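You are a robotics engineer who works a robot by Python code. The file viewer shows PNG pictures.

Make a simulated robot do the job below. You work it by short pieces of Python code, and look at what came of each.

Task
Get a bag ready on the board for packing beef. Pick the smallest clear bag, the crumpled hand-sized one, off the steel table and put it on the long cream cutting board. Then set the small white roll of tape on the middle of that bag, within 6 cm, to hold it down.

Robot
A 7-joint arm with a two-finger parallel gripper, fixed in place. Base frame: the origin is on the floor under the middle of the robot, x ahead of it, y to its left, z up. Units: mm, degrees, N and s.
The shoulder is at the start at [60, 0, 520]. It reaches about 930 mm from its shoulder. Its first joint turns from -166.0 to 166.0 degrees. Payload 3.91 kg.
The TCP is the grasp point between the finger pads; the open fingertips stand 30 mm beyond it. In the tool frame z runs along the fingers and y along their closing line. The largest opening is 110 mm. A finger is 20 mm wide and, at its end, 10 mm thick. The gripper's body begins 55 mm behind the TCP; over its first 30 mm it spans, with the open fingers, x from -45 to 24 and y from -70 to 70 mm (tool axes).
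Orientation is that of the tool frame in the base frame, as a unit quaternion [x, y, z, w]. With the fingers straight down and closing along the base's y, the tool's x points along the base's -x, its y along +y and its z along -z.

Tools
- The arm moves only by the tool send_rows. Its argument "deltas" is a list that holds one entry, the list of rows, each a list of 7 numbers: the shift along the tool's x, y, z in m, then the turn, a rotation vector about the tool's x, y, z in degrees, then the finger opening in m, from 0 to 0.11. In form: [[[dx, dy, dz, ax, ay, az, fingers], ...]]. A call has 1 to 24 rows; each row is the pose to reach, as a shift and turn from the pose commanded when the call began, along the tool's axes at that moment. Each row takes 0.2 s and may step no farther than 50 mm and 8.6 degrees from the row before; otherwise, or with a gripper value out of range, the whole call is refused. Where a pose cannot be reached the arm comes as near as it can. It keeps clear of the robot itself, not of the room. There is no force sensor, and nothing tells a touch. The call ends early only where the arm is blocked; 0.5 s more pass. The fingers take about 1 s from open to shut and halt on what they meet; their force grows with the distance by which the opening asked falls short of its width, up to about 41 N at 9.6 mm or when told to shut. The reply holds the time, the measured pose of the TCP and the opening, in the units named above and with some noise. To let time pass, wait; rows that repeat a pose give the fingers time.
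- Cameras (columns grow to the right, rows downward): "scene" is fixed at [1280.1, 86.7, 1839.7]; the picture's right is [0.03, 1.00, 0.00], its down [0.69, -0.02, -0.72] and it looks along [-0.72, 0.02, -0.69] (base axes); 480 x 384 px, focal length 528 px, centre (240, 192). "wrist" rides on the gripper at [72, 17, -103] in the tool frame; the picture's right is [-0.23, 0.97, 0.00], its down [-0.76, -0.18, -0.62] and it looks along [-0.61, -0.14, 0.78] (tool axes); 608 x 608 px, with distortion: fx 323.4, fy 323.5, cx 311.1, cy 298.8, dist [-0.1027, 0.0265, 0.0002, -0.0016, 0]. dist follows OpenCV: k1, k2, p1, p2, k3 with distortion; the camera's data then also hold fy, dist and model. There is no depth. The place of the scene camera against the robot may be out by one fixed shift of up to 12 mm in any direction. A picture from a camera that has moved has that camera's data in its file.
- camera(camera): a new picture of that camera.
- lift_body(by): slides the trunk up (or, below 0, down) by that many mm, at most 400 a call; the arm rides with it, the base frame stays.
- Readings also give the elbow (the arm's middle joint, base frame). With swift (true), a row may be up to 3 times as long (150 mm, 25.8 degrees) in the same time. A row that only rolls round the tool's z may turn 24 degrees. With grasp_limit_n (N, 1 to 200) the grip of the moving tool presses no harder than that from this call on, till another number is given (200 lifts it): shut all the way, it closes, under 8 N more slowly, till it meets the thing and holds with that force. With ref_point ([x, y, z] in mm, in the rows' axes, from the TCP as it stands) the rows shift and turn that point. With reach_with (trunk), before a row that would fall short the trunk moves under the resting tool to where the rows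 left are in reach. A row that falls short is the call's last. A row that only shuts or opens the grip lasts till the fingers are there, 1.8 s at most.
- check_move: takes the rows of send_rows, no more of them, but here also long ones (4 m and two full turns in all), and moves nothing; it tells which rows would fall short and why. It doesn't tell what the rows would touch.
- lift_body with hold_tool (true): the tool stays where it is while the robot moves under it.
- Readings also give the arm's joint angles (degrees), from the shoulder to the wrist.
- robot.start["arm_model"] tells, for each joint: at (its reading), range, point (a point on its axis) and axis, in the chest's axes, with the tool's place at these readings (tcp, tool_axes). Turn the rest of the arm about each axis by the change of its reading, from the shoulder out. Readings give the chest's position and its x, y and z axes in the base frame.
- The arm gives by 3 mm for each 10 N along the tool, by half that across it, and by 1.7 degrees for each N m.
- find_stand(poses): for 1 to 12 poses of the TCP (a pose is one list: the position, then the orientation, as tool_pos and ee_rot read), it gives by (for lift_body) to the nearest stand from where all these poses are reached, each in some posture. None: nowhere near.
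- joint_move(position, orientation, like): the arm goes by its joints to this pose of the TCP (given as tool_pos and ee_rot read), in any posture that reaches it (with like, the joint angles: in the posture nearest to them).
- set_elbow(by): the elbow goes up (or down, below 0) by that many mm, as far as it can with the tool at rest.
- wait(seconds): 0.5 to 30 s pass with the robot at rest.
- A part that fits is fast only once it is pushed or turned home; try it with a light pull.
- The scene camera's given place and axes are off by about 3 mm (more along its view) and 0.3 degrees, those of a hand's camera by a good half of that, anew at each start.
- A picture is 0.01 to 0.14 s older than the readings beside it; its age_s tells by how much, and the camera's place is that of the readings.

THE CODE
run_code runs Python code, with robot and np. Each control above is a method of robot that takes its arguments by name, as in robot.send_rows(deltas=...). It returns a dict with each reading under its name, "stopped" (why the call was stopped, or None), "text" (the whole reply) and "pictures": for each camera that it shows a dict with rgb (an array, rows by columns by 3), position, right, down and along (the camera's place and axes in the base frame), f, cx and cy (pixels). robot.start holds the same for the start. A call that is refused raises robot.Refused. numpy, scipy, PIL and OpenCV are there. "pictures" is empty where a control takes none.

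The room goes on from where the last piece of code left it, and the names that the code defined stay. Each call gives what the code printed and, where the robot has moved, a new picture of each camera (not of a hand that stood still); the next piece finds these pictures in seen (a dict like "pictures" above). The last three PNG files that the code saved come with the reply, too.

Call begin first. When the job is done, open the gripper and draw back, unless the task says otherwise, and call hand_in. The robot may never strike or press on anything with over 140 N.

Request:
begin()

```text
The code runs in /workdir/runs/start0.
time: 0.0
tool_pos: [333.0, -48.0, 830.9]
ee_rot: [0.0, 1.0, -0.001, 0.0]
opening: 109.8
joint angles: [23.8, -12.1, 10.1, 84.0, 2.2, 107.9, -13.3]
elbow: [26.2, 22.8, 894.8]
trunk travel left (down, up): [-75.0, 115.0]
chest position: [-0.2, 0.9, 520.2]
chest axes: [[1.0, 0.0, -0.0004], [0.0, 1.0, -0.0011], [0.0004, 0.0011, 1.0]]
at 0 s; pictures: scene, wrist
```

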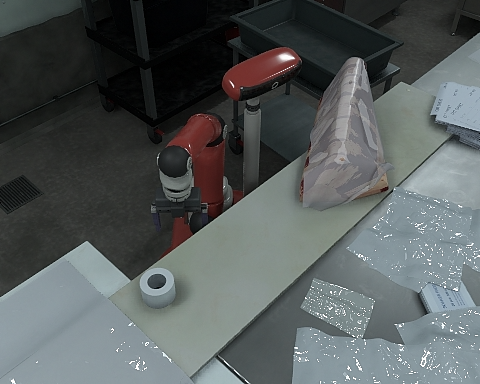

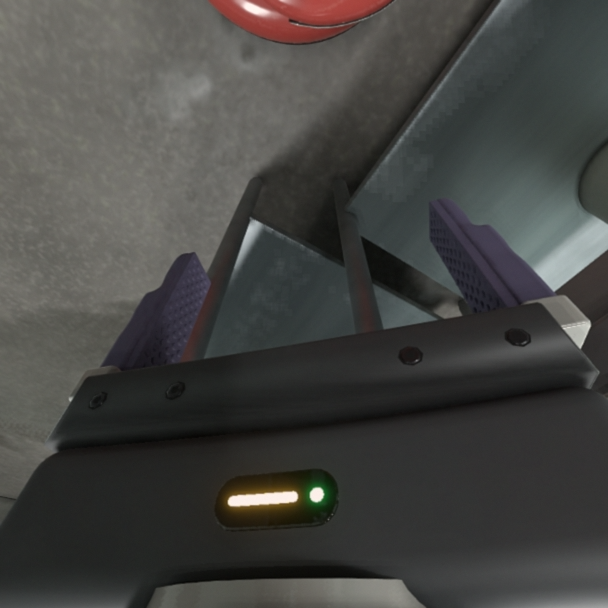

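```python
from PIL import Image
import cv2
s=robot.start
for k,v in s.items():
    if k!='pictures': print(k,v)
for c,p in s['pictures'].items():
    print(c,{k:v for k,v in p.items() if k!='rgb'})
im=s['pictures']['scene']['rgb']
Image.fromarray(im).resize((1440,1152),Image.LANCZOS).save('scene0.png')
Image.fromarray(im[240:384,260:440]).resize((1260,1008),Image.BICUBIC).save('crop0.png')
```

```text
stopped None
text time: 0.0
tool_pos: [333.0, -48.0, 830.9]
ee_rot: [0.0, 1.0, -0.001, 0.0]
opening: 109.8
joint angles: [23.8, -12.1, 10.1, 84.0, 2.2, 107.9, -13.3]
elbow: [26.2, 22.8, 894.8]
trunk travel left (down, up): [-75.0, 115.0]
chest position: [-0.2, 0.9, 520.2]
chest axes: [[1.0, 0.0, -0.0004], [0.0, 1.0, -0.0011], [0.0004, 0.0011, 1.0]]
time 0.0
tool_pos [333.0, -48.0, 830.9]
ee_rot [0.0, 1.0, -0.001, 0.0]
opening 109.8
joint angles [23.8, -12.1, 10.1, 84.0, 2.2, 107.9, -13.3]
elbow [26.2, 22.8, 894.8]
trunk travel left (down, up) [-75.0, 115.0]
chest position [-0.2, 0.9, 520.2]
chest axes [[1.0, 0.0, -0.0004], [0.0, 1.0, -0.0011], [0.0004, 0.0011, 1.0]]
arm_model {'at': [23.82, -12.09, 10.07, 83.96, 2.2, 107.92, -13.3], 'range': [[-164.0, 164.0], [-84.0, 118.0], [-147.0, 147.0], [2.0, 147.0], [-164.0, 164.0], [-115.0, 115.0], [-172.0, 172.0]], 'point': [[59.9, -0.4, -167.3], [59.8, -0.6, 0.2], [38.2, 8.8, 110.1], [24.1, 22.0, 374.2], [115.4, 1.8, 444.4], [333.0, -49.6, 516.8], [333.1, -49.6, 446.8]], 'axis': [[0.0004, 0.0011, -1.0], [0.4039, 0.9148, 0.0011], [-0.1919, 0.0835, 0.9779], [0.2413, 0.9698, -0.0355], [0.9258, -0.2191, 0.3079], [0.2299, 0.9732, 0.0011], [0.0005, 0.001, -1.0]], 'slides': [False, False, False, False, False, False, False], 'tcp': [333.1, -49.4, 311.8], 'tool_axes': [[-1.0, 0.0, -0.0005], [0.0, 1.0, 0.001], [0.0005, 0.001, -1.0]]}
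scene {'position': array([1280.1,   86.7, 1839.7]), 'right': array([0.025 , 0.9997, 0.    ]), 'down': array([ 0.6942, -0.0174, -0.7196]), 'along': array([-0.7194,  0.018 , -0.6944]), 'f': 527.5, 'cx': 240.0, 'cy': 192.0, 'age_s': 0.057}
wrist {'position': array([262.5, -30.2, 934. ]), 'right': array([ 0.2269,  0.974 , -0.0018]), 'down': array([ 0.7629, -0.1766,  0.6218]), 'along': array([ 0.6053, -0.1424, -0.7831]), 'f': 323.4, 'cx': 311.1, 'cy': 298.8, 'fy': 323.5, 'dist': array([-0.1027,  0.0265,  0.0002, -0.0016,  0.    ]), 'model': 'radial', 'age_s': 0.047}
at 0 s; pictures: scene0.png, crop0.png
```

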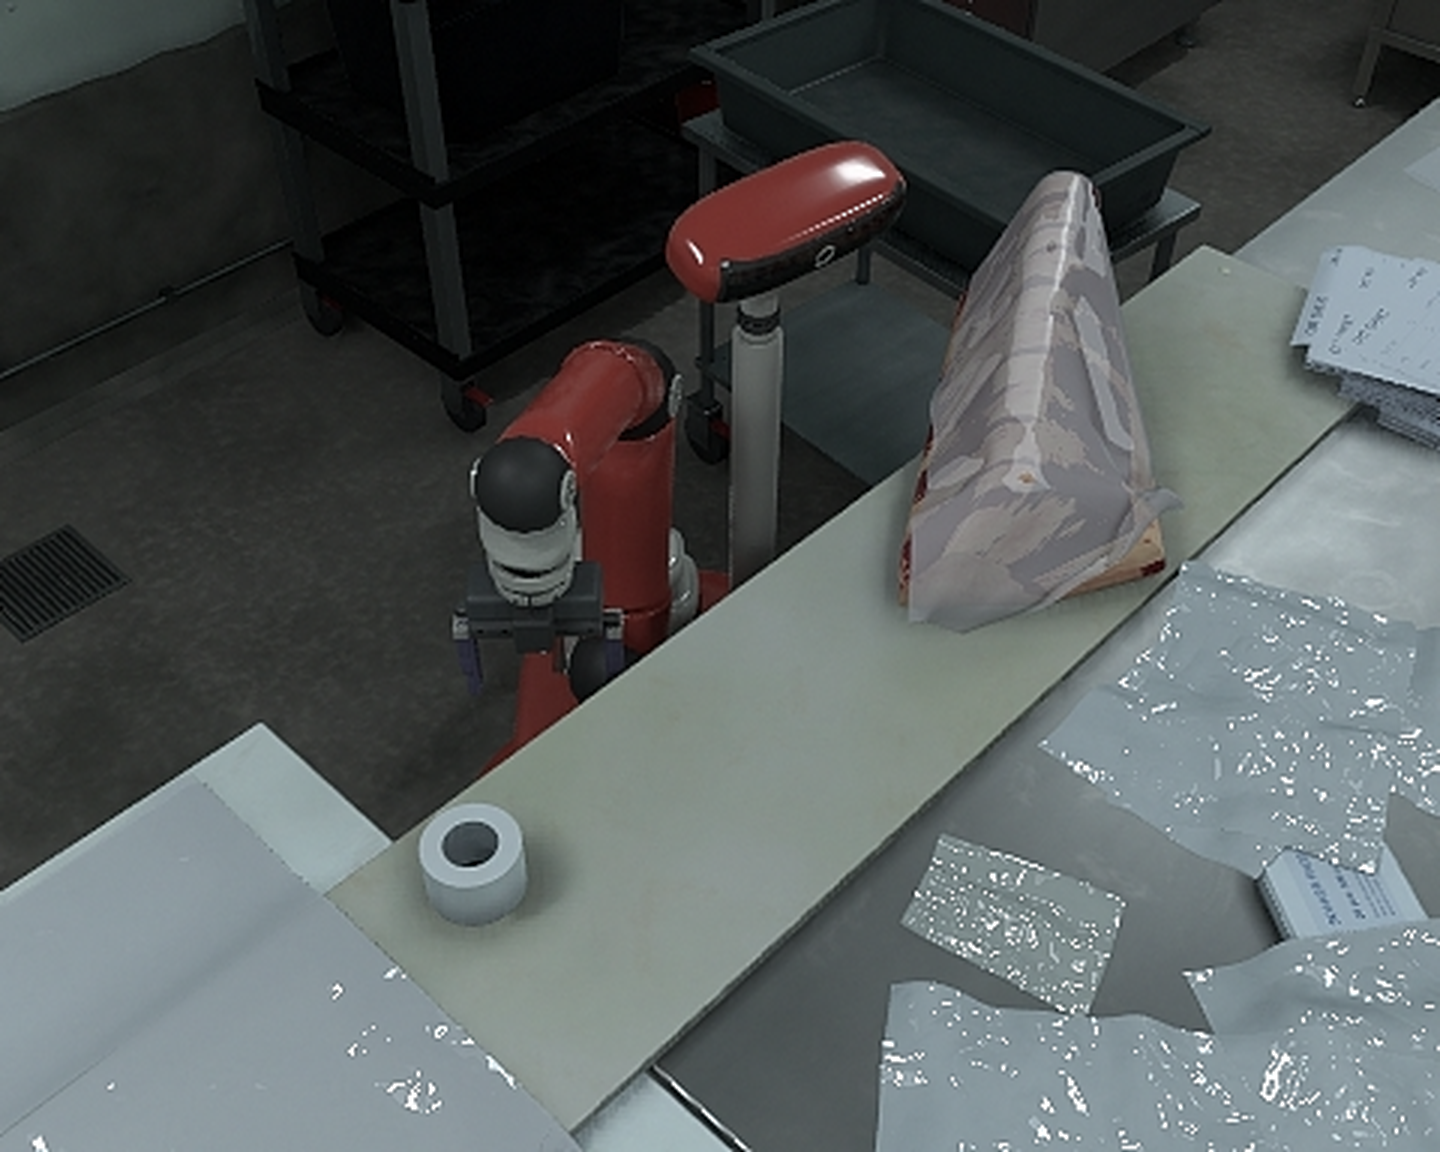

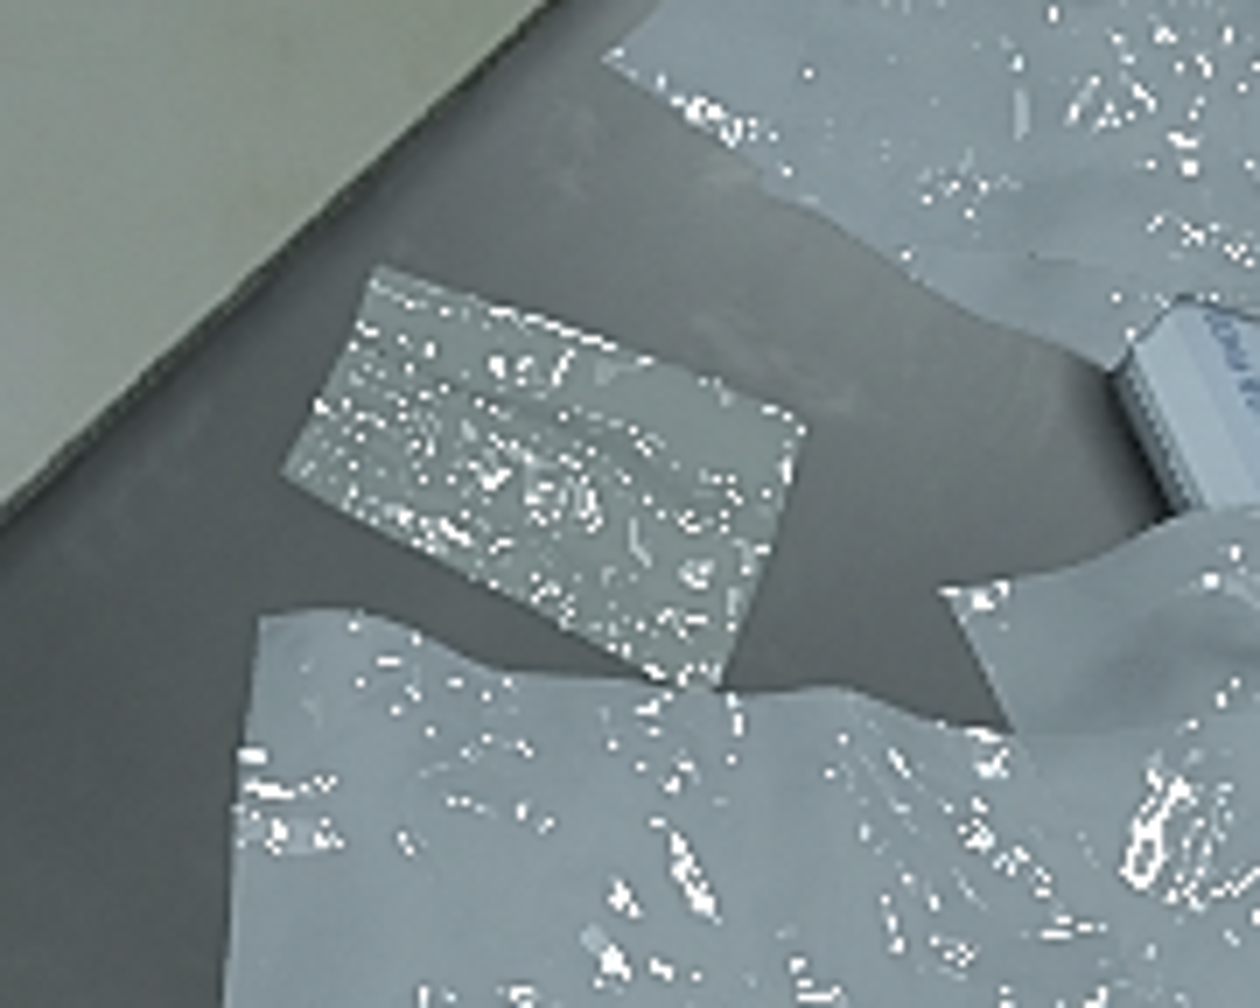

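```python
from scipy.spatial.transform import Rotation as R
def ray(p,u,v):
    if 'dist' in p:
        K=np.array([[p['f'],0,p['cx']],[0,p['fy'],p['cy']],[0,0,1]])
        xy=cv2.undistortPointsIter(np.array([[[u,v]]],float),K,np.array(p['dist'],float),None,None,(3,100,1e-9))[0,0]
    else:
        xy=np.array([(u-p['cx'])/p['f'],(v-p['cy'])/p['f']])
    d=np.array(p['along'])+xy[0]*np.array(p['right'])+xy[1]*np.array(p['down'])
    return np.array(p['position'],float),d/np.linalg.norm(d)
def onz(p,u,v,z):
    o,d=ray(p,u,v); return o+d*(z-o[2])/d[2]
def proj(p,X):
    X=np.atleast_2d(np.array(X,float))-p['position']
    C=np.stack([X@p['right'],X@p['down'],X@p['along']],1)
    K=np.array([[p['f'],0,p['cx']],[0,p.get('fy',p['f']),p['cy']],[0,0,1]])
    return cv2.projectPoints(C,np.zeros(3),np.zeros(3),K,np.array(p.get('dist',np.zeros(5)),float))[0][:,0]
def tri(obs):
    A=np.zeros((3,3));b=np.zeros(3);rs=[]
    for p,u,v in obs:
        o,d=ray(p,u,v);M=np.eye(3)-np.outer(d,d);A+=M;b+=M@o;rs.append((o,M))
    X=np.linalg.solve(A,b)
    return X,[float(np.linalg.norm(M@(X-o))) for o,M in rs]
np.set_printoptions(precision=1,suppress=True)
S0=s['pictures']['scene']
pts={'b_nl':(110,298),'b_nl2':(130,281),'b_nr':(400,82),'b_f1':(217,354),'b_f2':(451,136),'tape':(158,298),'bag1':(313.5,278),'bag2':(375,300),'bag3':(362,338),'bag4':(300.5,307),'tcorner':(87,241),'meat':(304,205)}
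for z in (800,850,900,950):
    print(z,{k:onz(S0,*v,z)[:2].round().tolist() for k,v in pts.items()})
print(proj(S0,[333,-48,831]),proj(S0,[333,-103,801]),proj(S0,[333,7,801]))
```

```text
800 {'b_nl': [554.0, -201.0], 'b_nl2': [506.0, -160.0], 'b_nr': [-356.0, 707.0], 'b_f1': [704.0, 52.0], 'b_f2': [-37.0, 793.0], 'tape': [557.0, -88.0], 'bag1': [508.0, 285.0], 'bag2': [575.0, 421.0], 'bag3': [673.0, 371.0], 'bag4': [590.0, 244.0], 'tcorner': [376.0, -287.0], 'meat': [259.0, 289.0]}
850 {'b_nl': [589.0, -187.0], 'b_nl2': [543.0, -148.0], 'b_nr': [-277.0, 677.0], 'b_f1': [732.0, 53.0], 'b_f2': [26.0, 759.0], 'tape': [591.0, -80.0], 'bag1': [545.0, 275.0], 'bag2': [609.0, 404.0], 'bag3': [703.0, 357.0], 'bag4': [623.0, 237.0], 'tcorner': [419.0, -269.0], 'meat': [308.0, 280.0]}
900 {'b_nl': [624.0, -173.0], 'b_nl2': [580.0, -136.0], 'b_nr': [-199.0, 647.0], 'b_f1': [759.0, 55.0], 'b_f2': [89.0, 725.0], 'tape': [626.0, -71.0], 'bag1': [582.0, 266.0], 'bag2': [643.0, 388.0], 'bag3': [732.0, 344.0], 'bag4': [656.0, 229.0], 'tcorner': [463.0, -251.0], 'meat': [357.0, 270.0]}
950 {'b_nl': [659.0, -159.0], 'b_nl2': [618.0, -124.0], 'b_nr': [-120.0, 618.0], 'b_f1': [787.0, 57.0], 'b_f2': [153.0, 691.0], 'tape': [661.0, -63.0], 'bag1': [619.0, 256.0], 'bag2': [677.0, 372.0], 'bag3': [761.0, 330.0], 'bag4': [689.0, 221.0], 'tcorner': [506.0, -233.0], 'meat': [406.0, 260.0]}
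[[179.4 219. ]] [[159.6 227.2]] [[201.1 226.4]]
at 0 s; pictures: none, as the robot has not moved
```

```python
last={'r':s}
def st(r):
    last['r']=r
    print('t',r['time'],'pos',r['tool_pos'],'rot',r['ee_rot'],'open',r['opening'],'q',r['joint angles'],'elbow',r['elbow'],'trunk',r['trunk travel left (down, up)'],'stopped',r['stopped'])
    return r
r=st(robot.lift_body(by=112))
print(r['text'])
rows=[[0,0,-0.02*i,0,0,0,0.11] for i in range(1,7)]
print(robot.check_move(deltas=[rows])['text'])
```

```text
t 1.9 pos [333.4, -46.8, 943.4] rot [0.0, 1.0, -0.001, 0.0] open 109.8 q [24.2, -12.1, 10.4, 84.1, 2.2, 107.8, -13.4] elbow [26.8, 23.5, 1004.2] trunk [-187.0, 3.0] stopped None
time: 1.9
tool_pos: [333.4, -46.8, 943.4]
ee_rot: [0.0, 1.0, -0.001, 0.0]
opening: 109.8
joint angles: [24.2, -12.1, 10.4, 84.1, 2.2, 107.8, -13.4]
elbow: [26.8, 23.5, 1004.2]
trunk travel left (down, up): [-187.0, 3.0]
chest position: [0.4, 0.2, 631.9]
chest axes: [[1.0, 0.0, -0.0004], [0.0, 1.0, -0.0011], [0.0004, 0.0011, 1.0]]
would fall short: row 3, 4, 5, 6 (row 3: joint 6 at its end (1 is at the shoulder); short by 18.0 mm and 0.0 degrees; no clear posture reaches the last pose from here; it does with the tool turned by [0.0, -15.0, 0.0] degrees about the base axes; with reach_with the robot looks for a place from which the rows are in reach)
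at 2 s; pictures: scene, wrist
```

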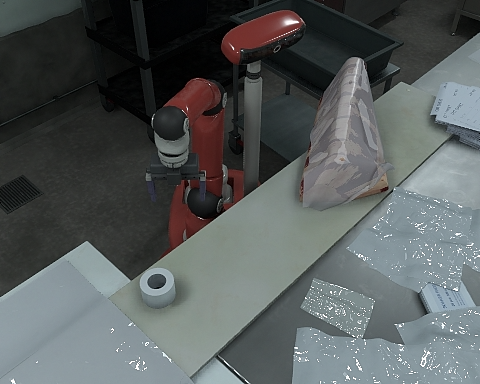

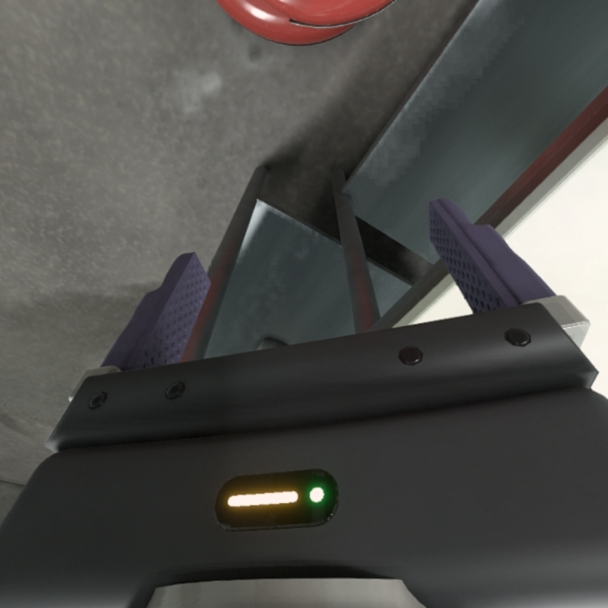

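```python
W1=seen['wrist'];S1=seen['scene']
Image.fromarray(W1['rgb'][60:360,340:608]).resize((1072,1200),Image.BICUBIC).save('c.png')
def plane(p,a,b):
    o,d1=ray(p,*a);_,d2=ray(p,*b);n=np.cross(d1,d2);n/=np.linalg.norm(n);return o,n
o,n=plane(S1,(130,281),(300,157))
for uv in [(395,325),(520,222),(606,146)]:
    o2,d=ray(W1,*uv); t=(o-o2)@n/(d@n); print(o2+t*d)
```

```text
[430.5  -8.  875.4]
[361.3  68.1 881. ]
[325.8 105.9 882.7]
at 2 s; pictures: c.png
```

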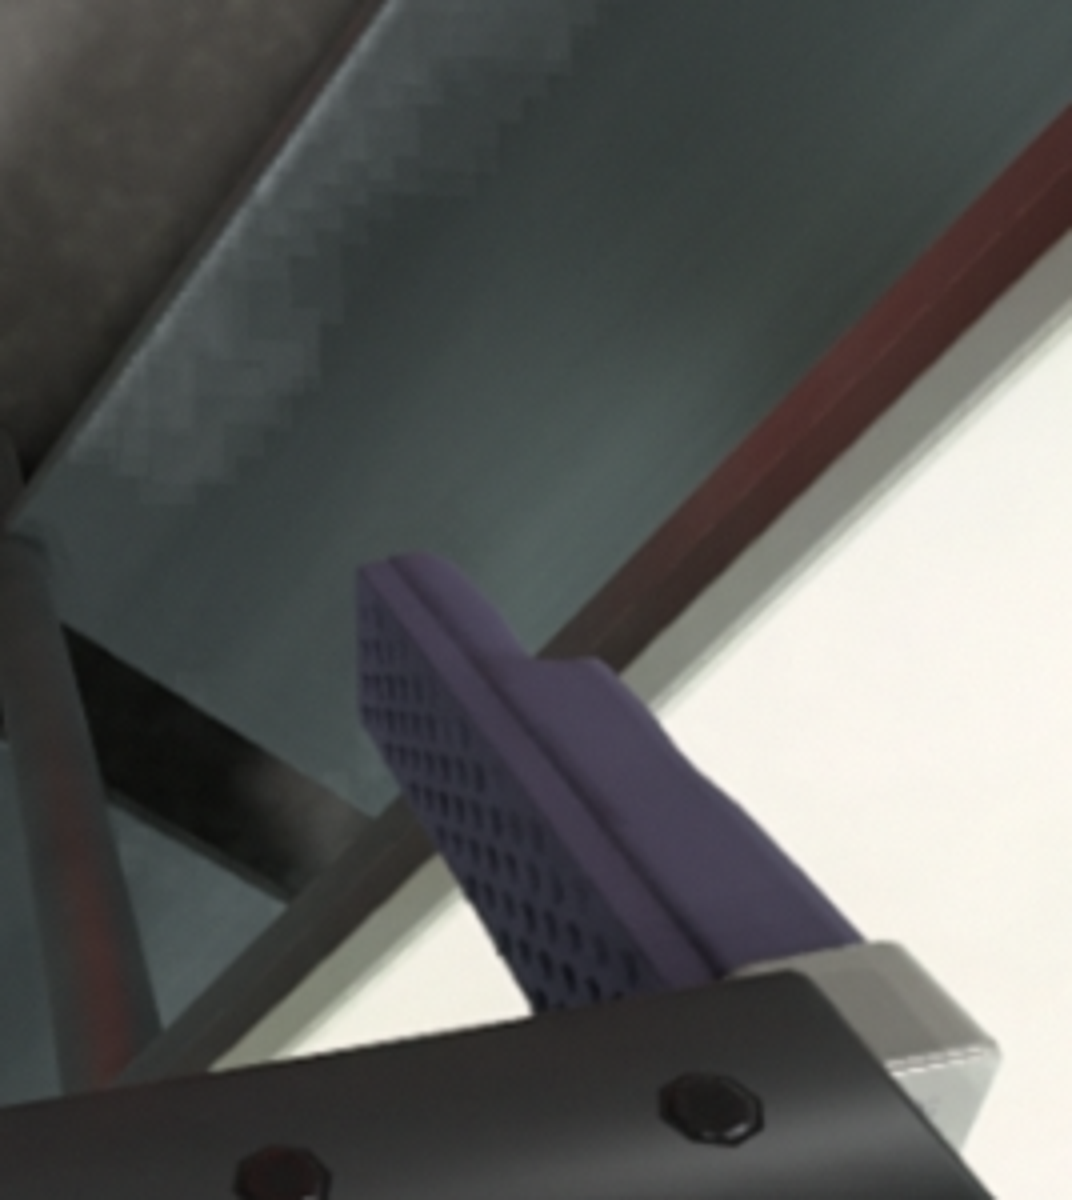

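```python
from scipy.spatial.transform import Slerp
AM=s['arm_model']
def fk(q,chest=None):
    chest=np.array(last['r']['chest position']) if chest is None else np.array(chest)
    T=np.eye(4);P=[]
    for i in range(7):
        a=np.array(AM['axis'][i]);a=a/np.linalg.norm(a);p=np.array(AM['point'][i])
        P.append(T[:3,:3]@p+T[:3,3]+chest)
        Ri=R.from_rotvec(a*np.radians(q[i]-AM['at'][i])).as_matrix()
        Ti=np.eye(4);Ti[:3,:3]=Ri;Ti[:3,3]=p-Ri@p
        T=T@Ti
    return T[:3,:3]@AM['tcp']+T[:3,3]+chest, T[:3,:3]@np.array(AM['tool_axes']).T, np.array(P)
def ori(az,tilt,roll=0):
    # fingers lean by tilt toward azimuth az; roll about tool z
    return R.from_euler('z',az,degrees=True)*R.from_euler('y',-tilt,degrees=True)*R.from_quat([0,1,0,0])*R.from_euler('z',roll,degrees=True)
def meas():
    r=last['r'];return np.array(r['tool_pos'],float),R.from_quat(r['ee_rot'])
cmd={'p':meas()[0],'R':meas()[1],'g':0.11}
def mkrows(p,Rt,g=None,step=25,astep=5,hold=0):
    p=np.array(p,float);p0,R0=cmd['p'],cmd['R'];g=cmd['g'] if g is None else g
    rv=(R0.inv()*Rt).as_rotvec(degrees=True);d=R0.inv().apply(p-p0)
    n=max(1,int(np.ceil(max(np.linalg.norm(d)/step,np.linalg.norm(rv)/astep))))
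    rows=[list(map(float,list(d*i/n/1000)+list(rv*i/n)+[g])) for i in range(1,n+1)]
    return rows+[rows[-1]]*hold
def chk(p,Rt,**k):
    print(robot.check_move(deltas=[mkrows(p,Rt,**k)])['text'])
def go(p,Rt=None,g=None,step=25,astep=5,hold=0,**kw):
    Rt=cmd['R'] if Rt is None else Rt
    rows=mkrows(p,Rt,g,step,astep,hold)
    assert len(rows)<=24,len(rows)
    r=st(robot.send_rows(deltas=[rows],**kw))
    cmd['p']=np.array(p,float);cmd['R']=Rt
    if g is not None: cmd['g']=g
    pm,Rm=meas()
    print('  err',pm-cmd['p'],np.round((Rt.inv()*Rm).as_rotvec(degrees=True),1))
    if r['stopped']:
        print(r['text']);cmd['p'],cmd['R']=pm,Rm
        raise RuntimeError('stopped')
    return r
print(fk(last['r']['joint angles']))
print(ori(0,30).as_matrix().round(2))
chk([400,-30,1050],ori(10,35))
```

```text
(array([333.8, -49.2, 942.9]), array([[-1., -0., -0.],
       [-0.,  1., -0.],
       [ 0., -0., -1.]]), array([[  60.3,   -0.2,  464.6],
       [  60.2,   -0.4,  632.1],
       [  38.6,    9.2,  742. ],
       [  24.6,   22.7, 1006.1],
       [ 116.1,    2.4, 1076. ],
       [ 333.9,  -49.2, 1147.9],
       [ 333.9,  -49.3, 1077.9]]))
[[-0.9  0.   0.5]
 [ 0.   1.   0. ]
 [-0.5  0.  -0.9]]
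every row is in reach
at 2 s; pictures: scene, wrist
```

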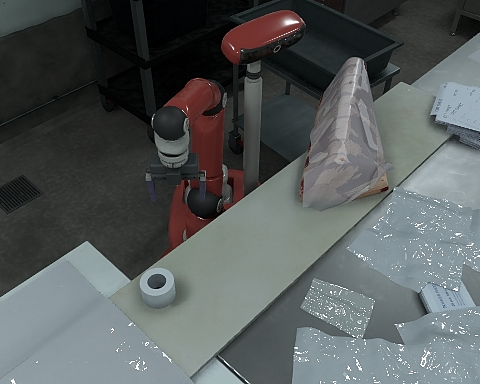

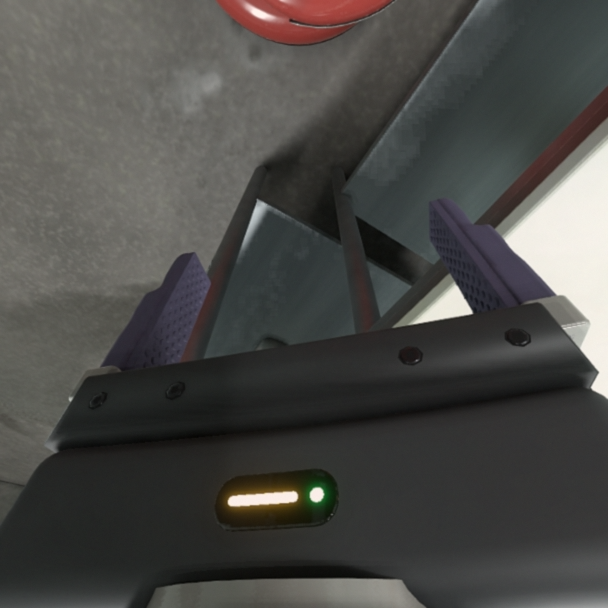

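```python
go([400,-30,1050],ori(10,35))
go([480,0,1060],ori(10,30))
```

```text
t 4.7 pos [399.3, -30.6, 1049.7] rot [-0.083, 0.95, 0.027, 0.299] open 109.8 q [21.7, -12.9, 5.3, 71.6, 16.0, 89.1, -21.8] elbow [17.5, 21.7, 1005.6] trunk [-187.0, 3.0] stopped None
  err [-0.7 -0.6 -0.3] [-0.1  0.1  0. ]
t 6.1 pos [480.6, -1.9, 1057.3] rot [-0.083, 0.962, 0.025, 0.259] open 109.8 q [16.5, 3.5, 14.1, 51.0, 5.7, 96.0, -10.4] elbow [118.2, -10.1, 1005.5] trunk [-187.0, 3.0] stopped None
  err [ 0.6 -1.9 -2.7] [-0.2 -0.2  0.2]
at 6 s; pictures: scene, wrist
```

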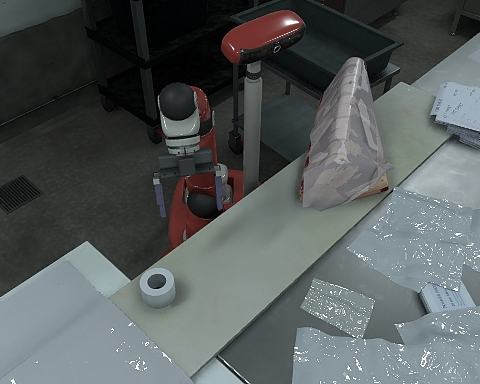

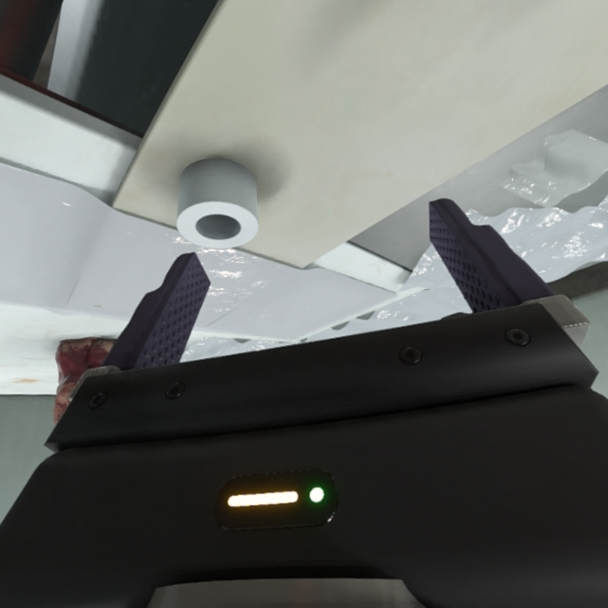

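```python
W2=seen['wrist'];S2=seen['scene']
print('tape top',tri([(W2,217.5,225),(S2,156.8,281.3)]))
print('board corner',tri([(W2,304,267),(S2,191,377)]))
print('table corner',tri([(W2,346,242),(S2,217,356)]))
go([530,130,1040],ori(35,30))
```

```text
tape top (array([605.2, -73.6, 930.9]), [1.4514323898991273, 1.4514323898990904])
board corner (array([797.1,   2.6, 883.5]), [2.3594070212546745, 2.3594070212546905])
table corner (array([750.4,  57.9, 877.3]), [3.7694164085160144, 3.7694164085160304])
t 8.4 pos [528.1, 124.6, 1039.2] rot [-0.289, 0.921, 0.08, 0.248] open 109.8 q [3.8, 14.9, 22.5, 40.2, 3.8, 97.2, -16.8] elbow [190.5, 3.4, 983.2] trunk [-187.0, 3.0] stopped None
  err [-1.9 -5.4 -0.8] [-0.2 -0.2  0.2]
at 8 s; pictures: scene, wrist
```

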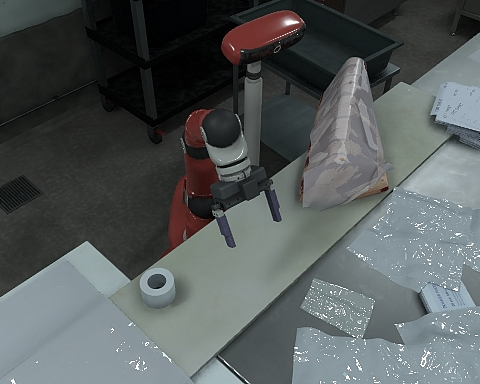

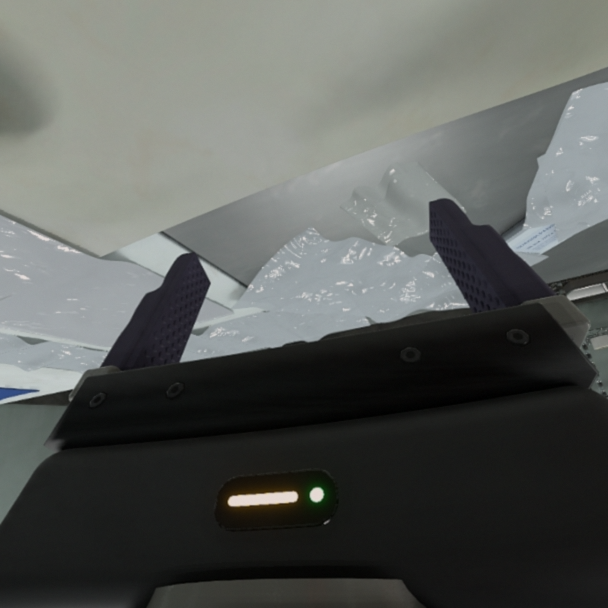

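```python
def snap(name=None):
    r=robot.camera(camera='wrist');last['r']=r
    print('snap',r['tool_pos'],r['ee_rot'])
    return r['pictures']['wrist']
def crop(p,box,sc,fn,rot=False,gain=None):
    x0,y0,x1,y1=box
    a=p['rgb'][y0:y1,x0:x1]
    if gain:
        a=np.clip((a.astype(float)-gain[0])*255/(gain[1]-gain[0]),0,255).astype(np.uint8)
    im=Image.fromarray(a).resize(((x1-x0)*sc,(y1-y0)*sc),Image.BICUBIC)
    if rot: im=im.rotate(180)
    im.save(fn)
W3=snap()
crop(W3,(310,130,490,280),6,'w3.png',gain=(70,220))
go([580,220,1000],ori(55,35),hold=2)
W4=snap()
crop(W4,(180,80,480,330),4,'w4.png',gain=(70,220))
```

```text
Traceback (most recent call last):
  File "code8", line 14, in <module>
    W3=snap()
  File "code8", line 4, in snap
    print('snap',r['tool_pos'],r['ee_rot'])
                 ~^^^^^^^^^^^^
KeyError: 'tool_pos'
at 8 s; pictures: none, as the robot has not moved
```

```python
def snap(cam='wrist'):
    r=robot.camera(camera=cam)
    return r['pictures'][cam]
st(robot.wait(seconds=0.5))
W3=snap()
print(W3['position'],seen['wrist']['position'])
crop(W3,(310,130,490,280),6,'w3.png',gain=(70,220))
go([580,220,1000],ori(55,35),hold=2)
W4=snap()
crop(W4,(180,80,480,330),4,'w4.png',gain=(70,220))
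```

```text
t 8.9 pos [528.2, 124.7, 1039.0] rot [-0.29, 0.921, 0.08, 0.247] open 109.8 q [3.7, 14.9, 22.5, 40.2, 3.8, 97.2, -16.8] elbow [190.5, 3.4, 983.2] trunk [-187.0, 3.0] stopped None
[ 426.3   73.8 1091.8] [ 426.1   73.7 1092. ]
t 10.5 pos [577.9, 217.6, 999.9] rot [-0.439, 0.846, 0.139, 0.268] open 109.8 q [-2.8, 25.1, 27.6, 35.4, 5.5, 90.9, -28.3] elbow [248.8, 26.8, 958.6] trunk [-187.0, 3.0] stopped None
  err [-2.1 -2.4 -0.1] [ 0.1 -0.2  0.1]
at 10 s; pictures: scene, wrist, w3.png, w4.png
```

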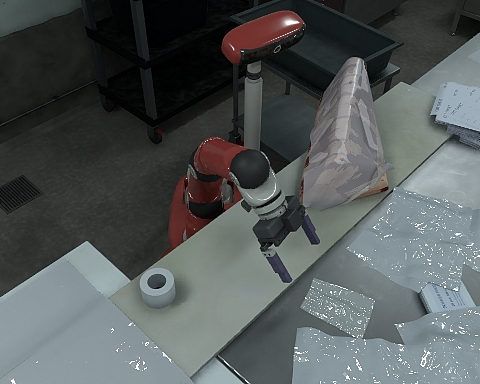

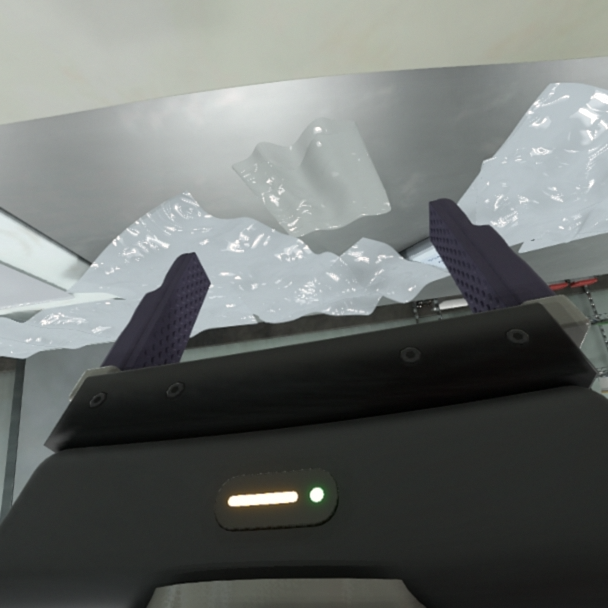

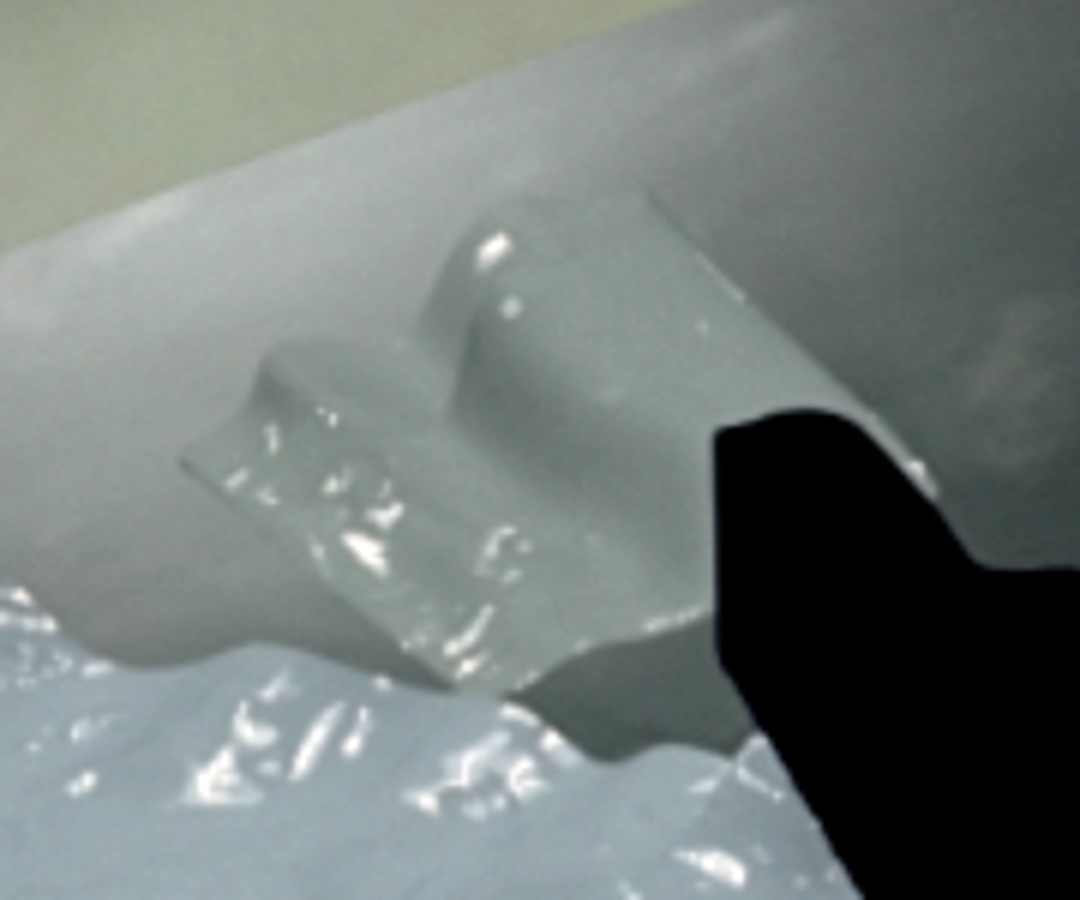

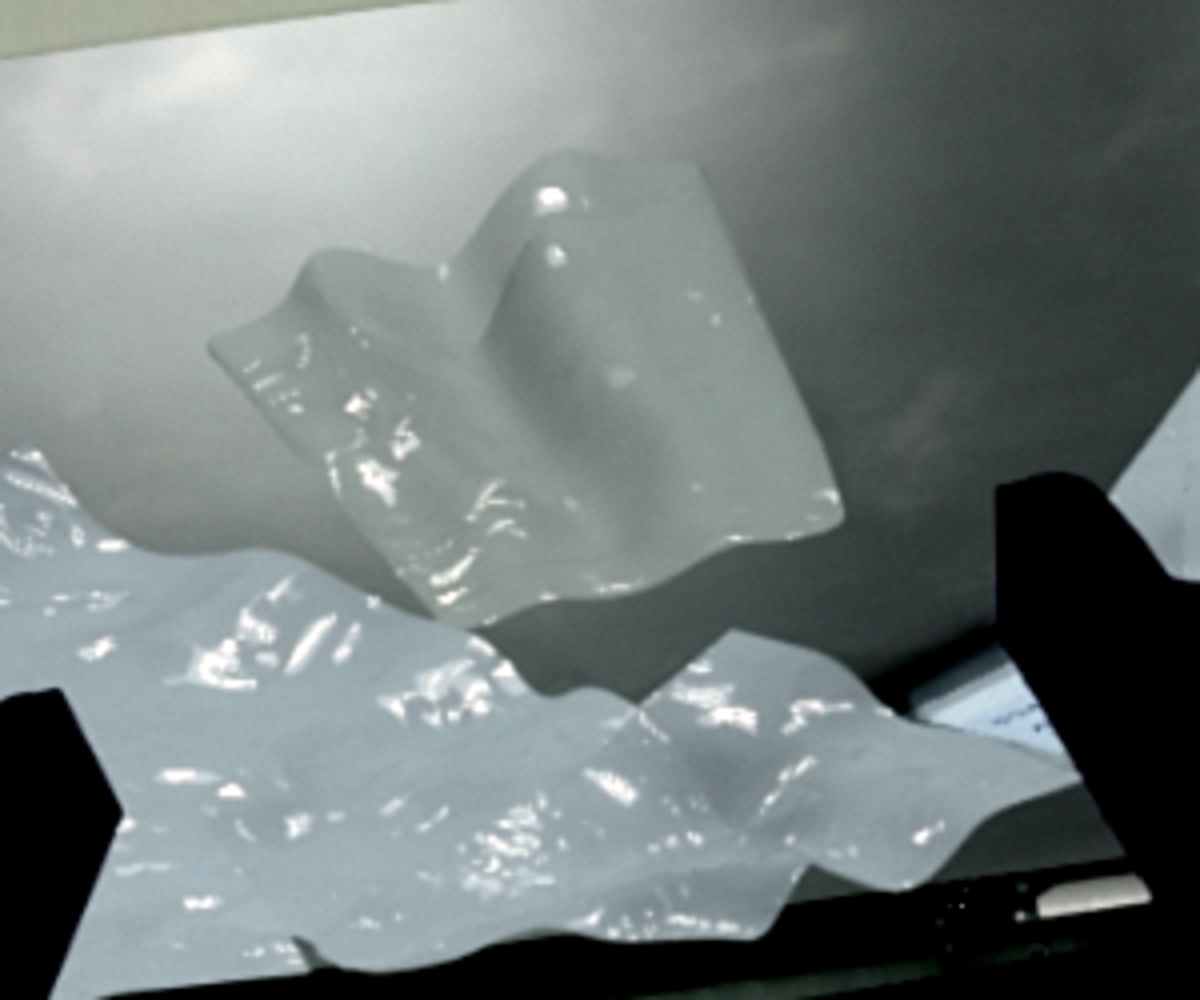

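```python
o={'c1':[(W4,354.3,121.3),(W3,417.5,161.7),(S0,313.6,277.9)],
'c2':[(W4,390.8,210),(S0,375.4,300.7)],
'c3':[(W4,296,237.5),(W3,390,246.7),(S0,362,338.6)],
'c4':[(W4,232.5,166.3),(W3,340,207),(S0,300.3,307.4)],
'big1':[(W4,185.5,80+450/4*1.0),(W3,314,227.5),(S0,297,328)],
}
for k,v in o.items():
    print(k,tri(v))
    w=[x for x in v if x[0] is not S0]
    if len(w)>1: print('   wrist only',tri(w))
print('dip',tri([(W4,180+560/4,80+152/4),(W3,310+520/6,130+198/6)]))
print('dip2',tri([(W4,180+322/4,80+250/4),(W3,310+285/6,130+342/6)]))
print('ridge',tri([(W4,180+452/4,80+265/4),(W3,310+415/6,130+340/6)]))
```

```text
c1 (array([572.5, 268.4, 887.6]), [0.7987444909739709, 0.4599026872891687, 0.34480291274251484])
   wrist only (array([570.6, 265.8, 890.6]), [0.5537395795319858, 0.5537395795317464])
c2 (array([626.5, 397.9, 875.1]), [1.2819525030253056, 1.2819525030251384])
c3 (array([718.9, 350.1, 876.1]), [2.4231939469728245, 2.223618117699477, 0.21551700019306386])
   wrist only (array([631.3, 265.3, 941.1]), [0.2360904780230832, 0.23609047802329702])
c4 (array([648.9, 230.4, 887.5]), [0.6928097784595786, 0.6405302822504133, 0.06109346211447491])
   wrist only (array([652.2, 232.7, 884.4]), [0.6468767733674244, 0.6468767733673297])
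big1 (array([695.3, 219.7, 883.6]), [1.08691613041382, 1.8541057880707503, 0.9618367482330543])
   wrist only (array([673. , 209.1, 901.1]), [0.9208988772310099, 0.9208988772308216])
dip (array([592.9, 264.2, 870.8]), [0.48251668838674794, 0.4825166883866131])
dip2 (array([631.8, 243.6, 872.7]), [0.04239367391474983, 0.042393673914522804])
ridge (array([607.3, 249. , 891.9]), [0.22278505554799843, 0.2227850555478819])
at 10 s; pictures: none, as the robot has not moved
```

```python
def clear():
    p,Rm,P=fk(last['r']['joint angles'])
    segs=[(P[1],P[3]),(P[3],P[4]),(P[4],P[5])]
    out=[]
    for a,b in segs:
        X=a+(b-a)*np.linspace(0,1,50)[:,None]
        h=np.maximum(0,(422-X[:,0]-X[:,1])/1.414);v=np.maximum(0,X[:,2]-884)
        out.append(round(float(np.hypot(h,v).min())))
    print('  axis distance to the board',out,'wrist',P[5])
clear()
chk([600,255,950],ori(64,35))
go([600,255,950],ori(64,35),hold=2);clear()
W5=snap()
crop(W5,(170,60,470,330),4,'w5.png',gain=(60,220))
```

```text
axis distance to the board [124, 126, 167] wrist [ 509.9  118.  1168.9]
every row is in reach
t 11.9 pos [600.4, 253.0, 949.4] rot [-0.506, 0.809, 0.161, 0.252] open 109.8 q [-4.0, 29.2, 29.6, 38.8, 6.5, 86.7, -36.0] elbow [270.2, 31.6, 944.5] trunk [-187.0, 3.0] stopped None
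  err [ 0.4 -2.  -0.6] [-0.3  0.2  0.1]
  axis distance to the board [101, 101, 139] wrist [ 549.   145.6 1120. ]
at 12 s; pictures: scene, wrist, w5.png
```

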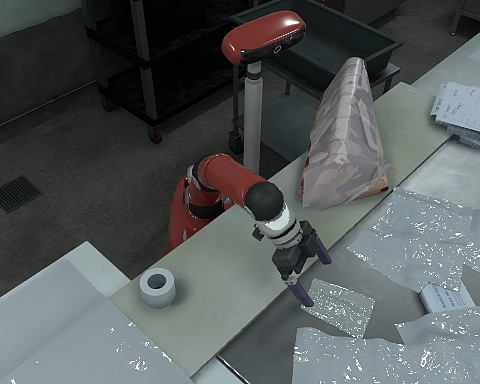

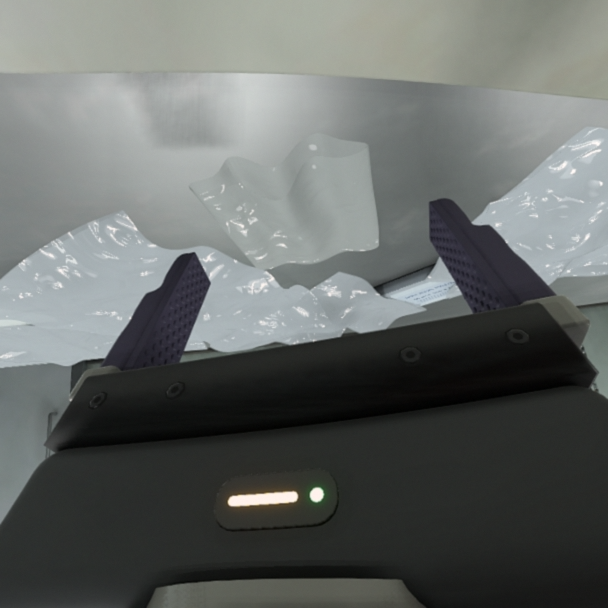

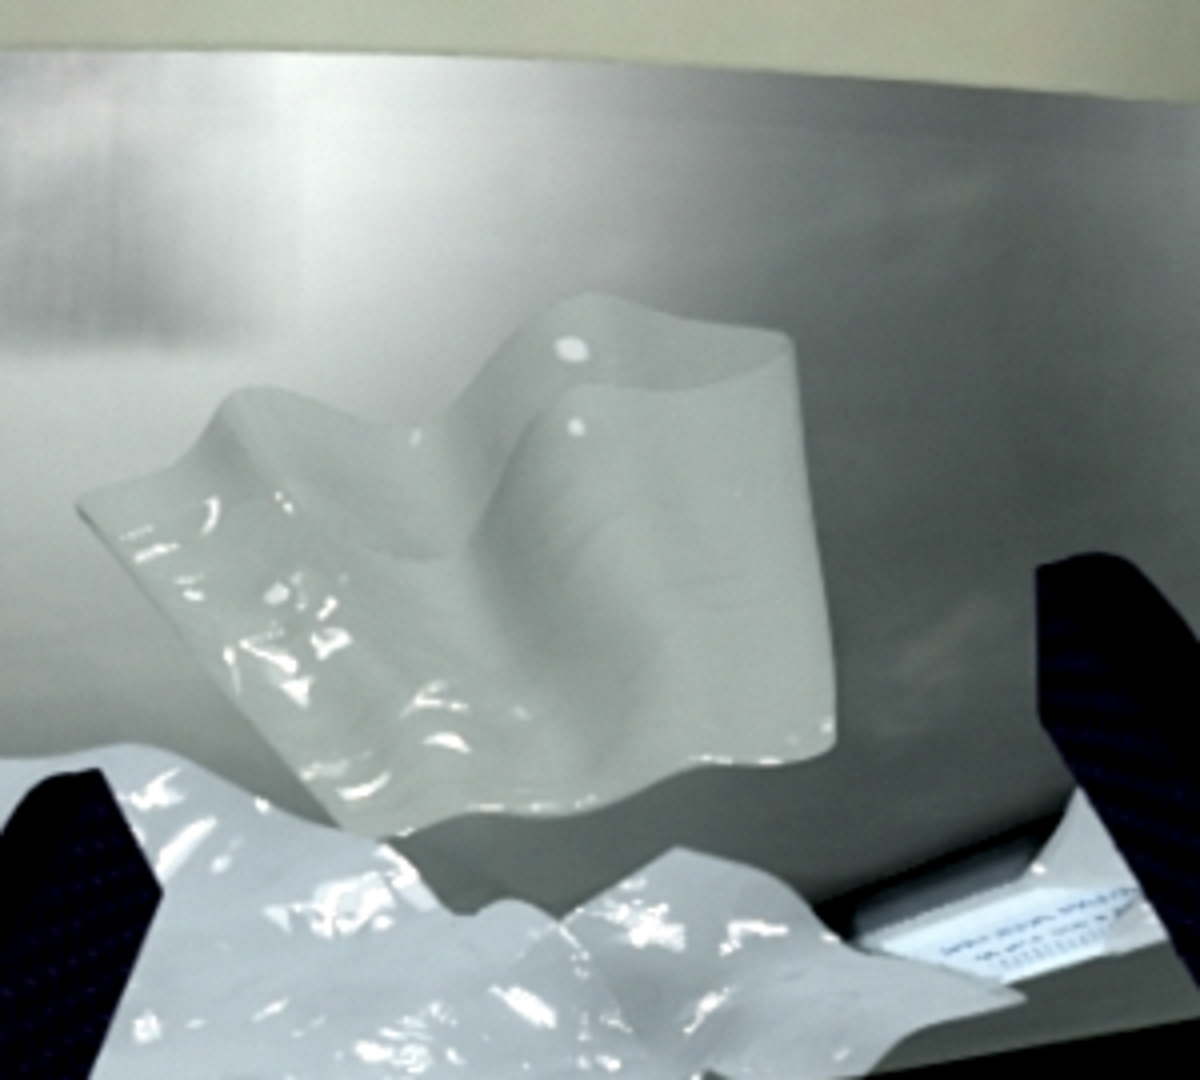

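```python
w5=lambda x,y:(W5,170+x/4-.5,60+y/4-.5)
w4=lambda x,y:(W4,180+x/4-.5,80+y/4-.5)
w3=lambda x,y:(W3,310+x/6-.5,130+y/6-.5)
o={'c1':[w5(792,338),w4(697,165),w3(645,190),(S0,313.6,277.9)],
'c2':[w5(835,745),w4(843,520),(S0,375.4,300.7)],
'c3':[w5(365,838),w4(465,630),w3(480,700),(S0,362,338.6)],
'c4':[w5(78,503),w4(210,345),w3(180,462),(S0,300.3,307.4)],
'dip':[w5(592,293),w4(565,150),w3(520,198)],
'dip2':[w5(255,387),w4(325,250),w3(290,342)],
'upridge':[w5(455,555),w4(470,352),w3(445,425)],
'updip':[w5(585,385),w4(550,222)],
'big1':[(W5,123,210),(W4,188,192),(W3,313,227),(S0,297,328)],
'big2':[w5(680,848),w4(733,630),(S0,394.5,324)],
'big3':[(W5,588,127),(W4,553,83),(W3,577,91),(S0,346,248)],
}
C={}
for k,v in o.items():
    X,e=tri(v);C[k]=X;print(k,X,np.array(e))
    w=[x for x in v if x[0] is not S0]
    if len(w)>1 and len(w)<len(v): X,e=tri(w);print('   wrist only',X,np.array(e))
# board far edge
for z in (878,882,886):
    print(z,[onz(W5,u,v,z)[:2] for u,v in [(10,72),(300,73),(600,97)]],[onz(W3,u,v,z)[:2] for u,v in [(110,255),(300,177),(600,68)]],[onz(S0,u,v,z)[:2] for u,v in [(217,353),(330,248)]])
```

```text
c1 [571.7 268.5 887.6] [2.5 0.4 1.5 0.9]
   wrist only [567.1 260.2 896.3] [0.7 0.7 1.2]
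c2 [625.4 398.4 874.7] [2.3 0.9 2. ]
   wrist only [619.1 385.4 882.7] [1. 1.]
c3 [718.4 350.3 875.6] [1.7 1.8 3.2 0.3]
   wrist only [700.7 332.7 888.1] [1.4 2.1 2.2]
c4 [648.5 230.5 887. ] [1.4 0.2 1.4 0.1]
   wrist only [656.2 235.8 879.7] [1.3 0.3 1.3]
dip [588.  258.5 877.3] [0.3 0.5 0.3]
dip2 [623.7 237.9 881.1] [1.1 0.8 0.7]
upridge [602.3 245.1 913.2] [0.6 0.7 0.4]
updip [583.4 244.8 903.6] [0.6 0.6]
big1 [694.8 220.1 882.5] [1.  1.1 0.2 1.2]
   wrist only [704.1 224.9 875.6] [0.5 0.6 0.4]
big2 [682.2 427.5 871.4] [1.9 0.6 1.9]
   wrist only [675.5 417.5 877.3] [0.8 0.8]
big3 [473.1 360.3 873.1] [1.3 1.2 0.6 2.8]
   wrist only [472.6 358.6 875. ] [0.2 0.2 0.1]
878 [array([645.1, 160.2]), array([575. , 229.5]), array([471.4, 331.6])] [array([805.9,   6. ]), array([630.4, 179.4]), array([454.3, 351.8])] [array([745. ,  54.2]), array([479.8, 319.7])]
882 [array([641.2, 160. ]), array([573.5, 226.9]), array([473.6, 325.5])] [array([798.8,   7.3]), array([626.5, 177.5]), array([453.7, 346.6])] [array([747.2,  54.3]), array([483.1, 318.7])]
886 [array([637.3, 159.9]), array([572.1, 224.3]), array([475.8, 319.3])] [array([791.7,   8.5]), array([622.7, 175.5]), array([453.2, 341.4])] [array([749.4,  54.5]), array([486.5, 317.7])]
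at 12 s; pictures: none, as the robot has not moved
```

```python
# board side in W1 (crop 340,60 x4)
for top,bot in [((1070,318),(1070,232)),((680,700),(680,622)),((300,1045),(300,975))]:
    T=onz(W1,340+top[0]/4-.5,60+top[1]/4-.5,882.5)
    o_,d=ray(W1,340+bot[0]/4-.5,60+bot[1]/4-.5);n=np.array([1,1,0.])
    print(T,T[0]+T[1],o_+d*((T-o_)@n)/(d@n))
Rv=ori(40,35,-45)
print(Rv.apply([72,17,-103]),ori(40,35,45).apply([72,17,-103]))
chk([610,250,990],ori(40,35,-60));chk([610,250,990],ori(40,35,60))
```

```text
[322.4 105.5 882.5] 427.88747237782684 [315.8 112.1 870.6]
[367.4  62.1 882.5] 429.4461317607009 [362.   67.5 869.9]
[422.6   4.6 882.5] 427.26102355388144 [419.1   8.2 868.6]
[ -59.7 -100.9   48.3] [-110.1  -10.2   62.1]
every row is in reach
every row is in reach
at 12 s; pictures: scene, wrist
```

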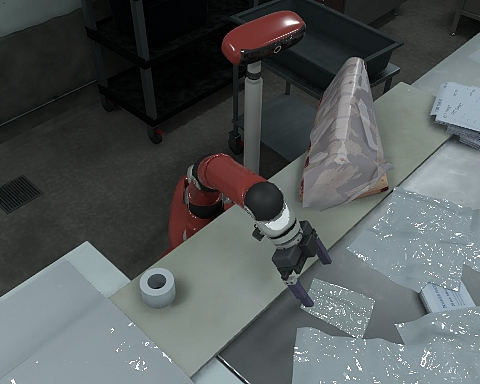

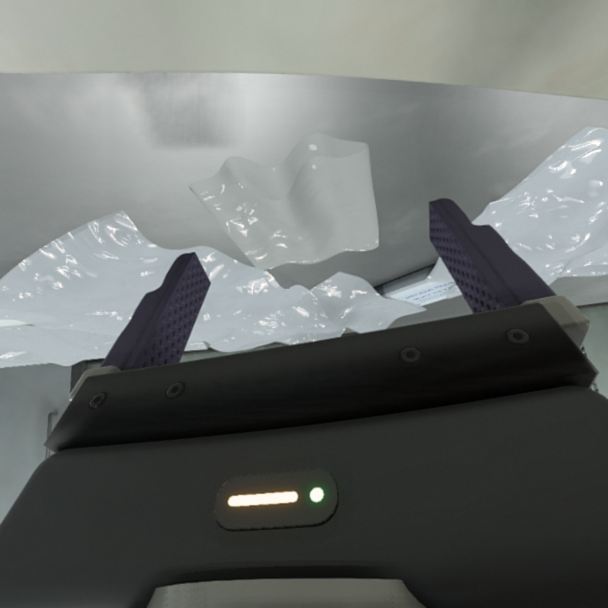

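```python
go([600,255,1010],ori(45,42),hold=1);clear()
go([620,265,1010],ori(35,45,-80),astep=8,hold=2);clear()
W6=snap();Image.fromarray(W6['rgb']).save('w6.png')
go([620,285,1010],ori(35,47,-140),astep=8,hold=2);clear()
W7=snap()
```

```text
t 13.5 pos [599.5, 251.6, 1010.3] rot [-0.357, 0.862, 0.14, 0.333] open 109.8 q [-7.6, 24.0, 24.6, 38.0, 2.7, 79.2, -17.9] elbow [237.8, 41.2, 961.9] trunk [-187.0, 3.0] stopped None
  err [-0.5 -3.4  0.3] [-0.2 -0.3  0.1]
  axis distance to the board [122, 125, 166] wrist [ 501.1  151.5 1163.2]
t 15.9 pos [619.6, 262.5, 1012.3] rot [0.781, -0.494, 0.146, -0.353] open 109.8 q [-8.8, 25.9, 30.2, 36.7, -10.2, 74.8, -85.6] elbow [249.2, 47.8, 954.4] trunk [-187.0, 3.0] stopped None
  err [-0.4 -2.5  2.3] [-0.1 -0.1 -0.3]
  axis distance to the board [110, 113, 158] wrist [ 500.4  177.1 1158.4]
t 18.1 pos [620.4, 283.2, 1009.4] rot [0.916, -0.038, 0.317, -0.243] open 109.8 q [-7.0, 26.2, 37.8, 39.3, -16.3, 71.0, -141.9] elbow [245.1, 48.2, 956.6] trunk [-187.0, 3.0] stopped None
  err [ 0.4 -1.8 -0.6] [ 0.1  0.  -0.2]
  axis distance to the board [112, 114, 156] wrist [ 496.2  194.1 1150.8]
at 18 s; pictures: scene, wrist, w6.png
```

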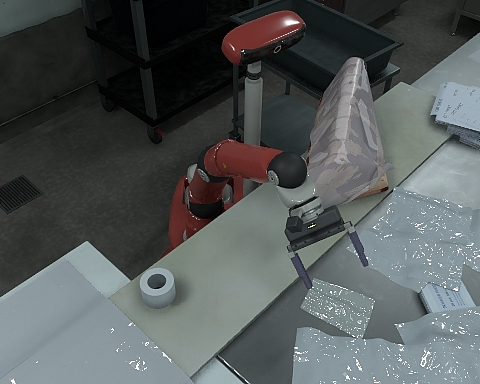

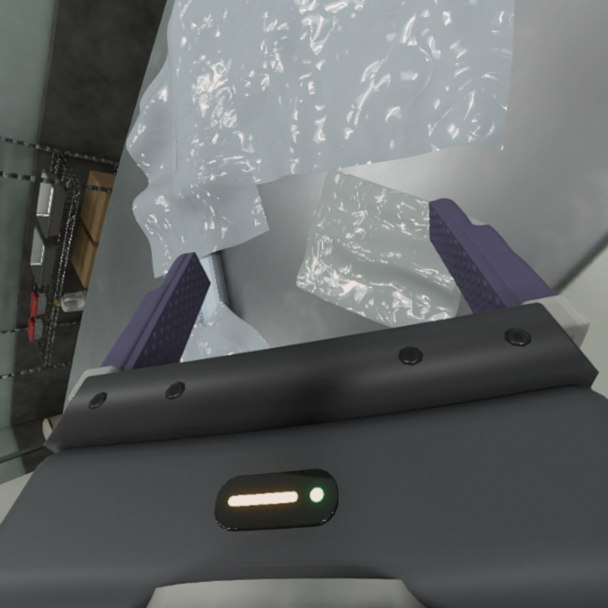

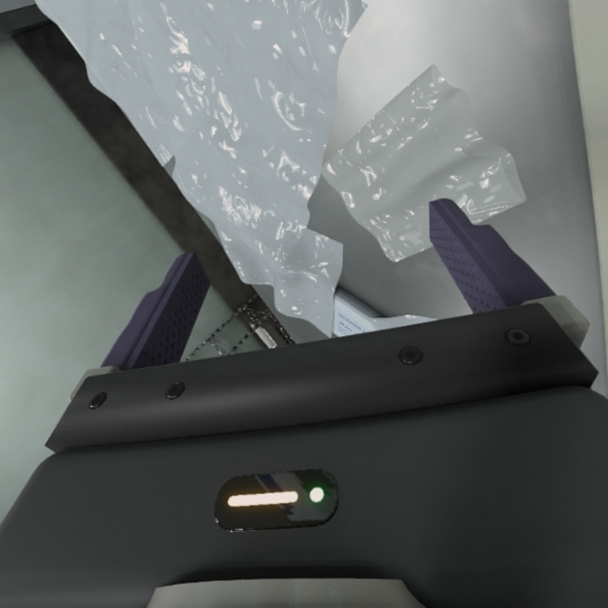

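```python
crop(W6,(300,40,550,290),4,'w6c.png',gain=(70,220))
crop(W7,(270,130,520,380),4,'w7c.png',gain=(70,220))
```

```text
at 18 s; pictures: w6c.png, w7c.png
```

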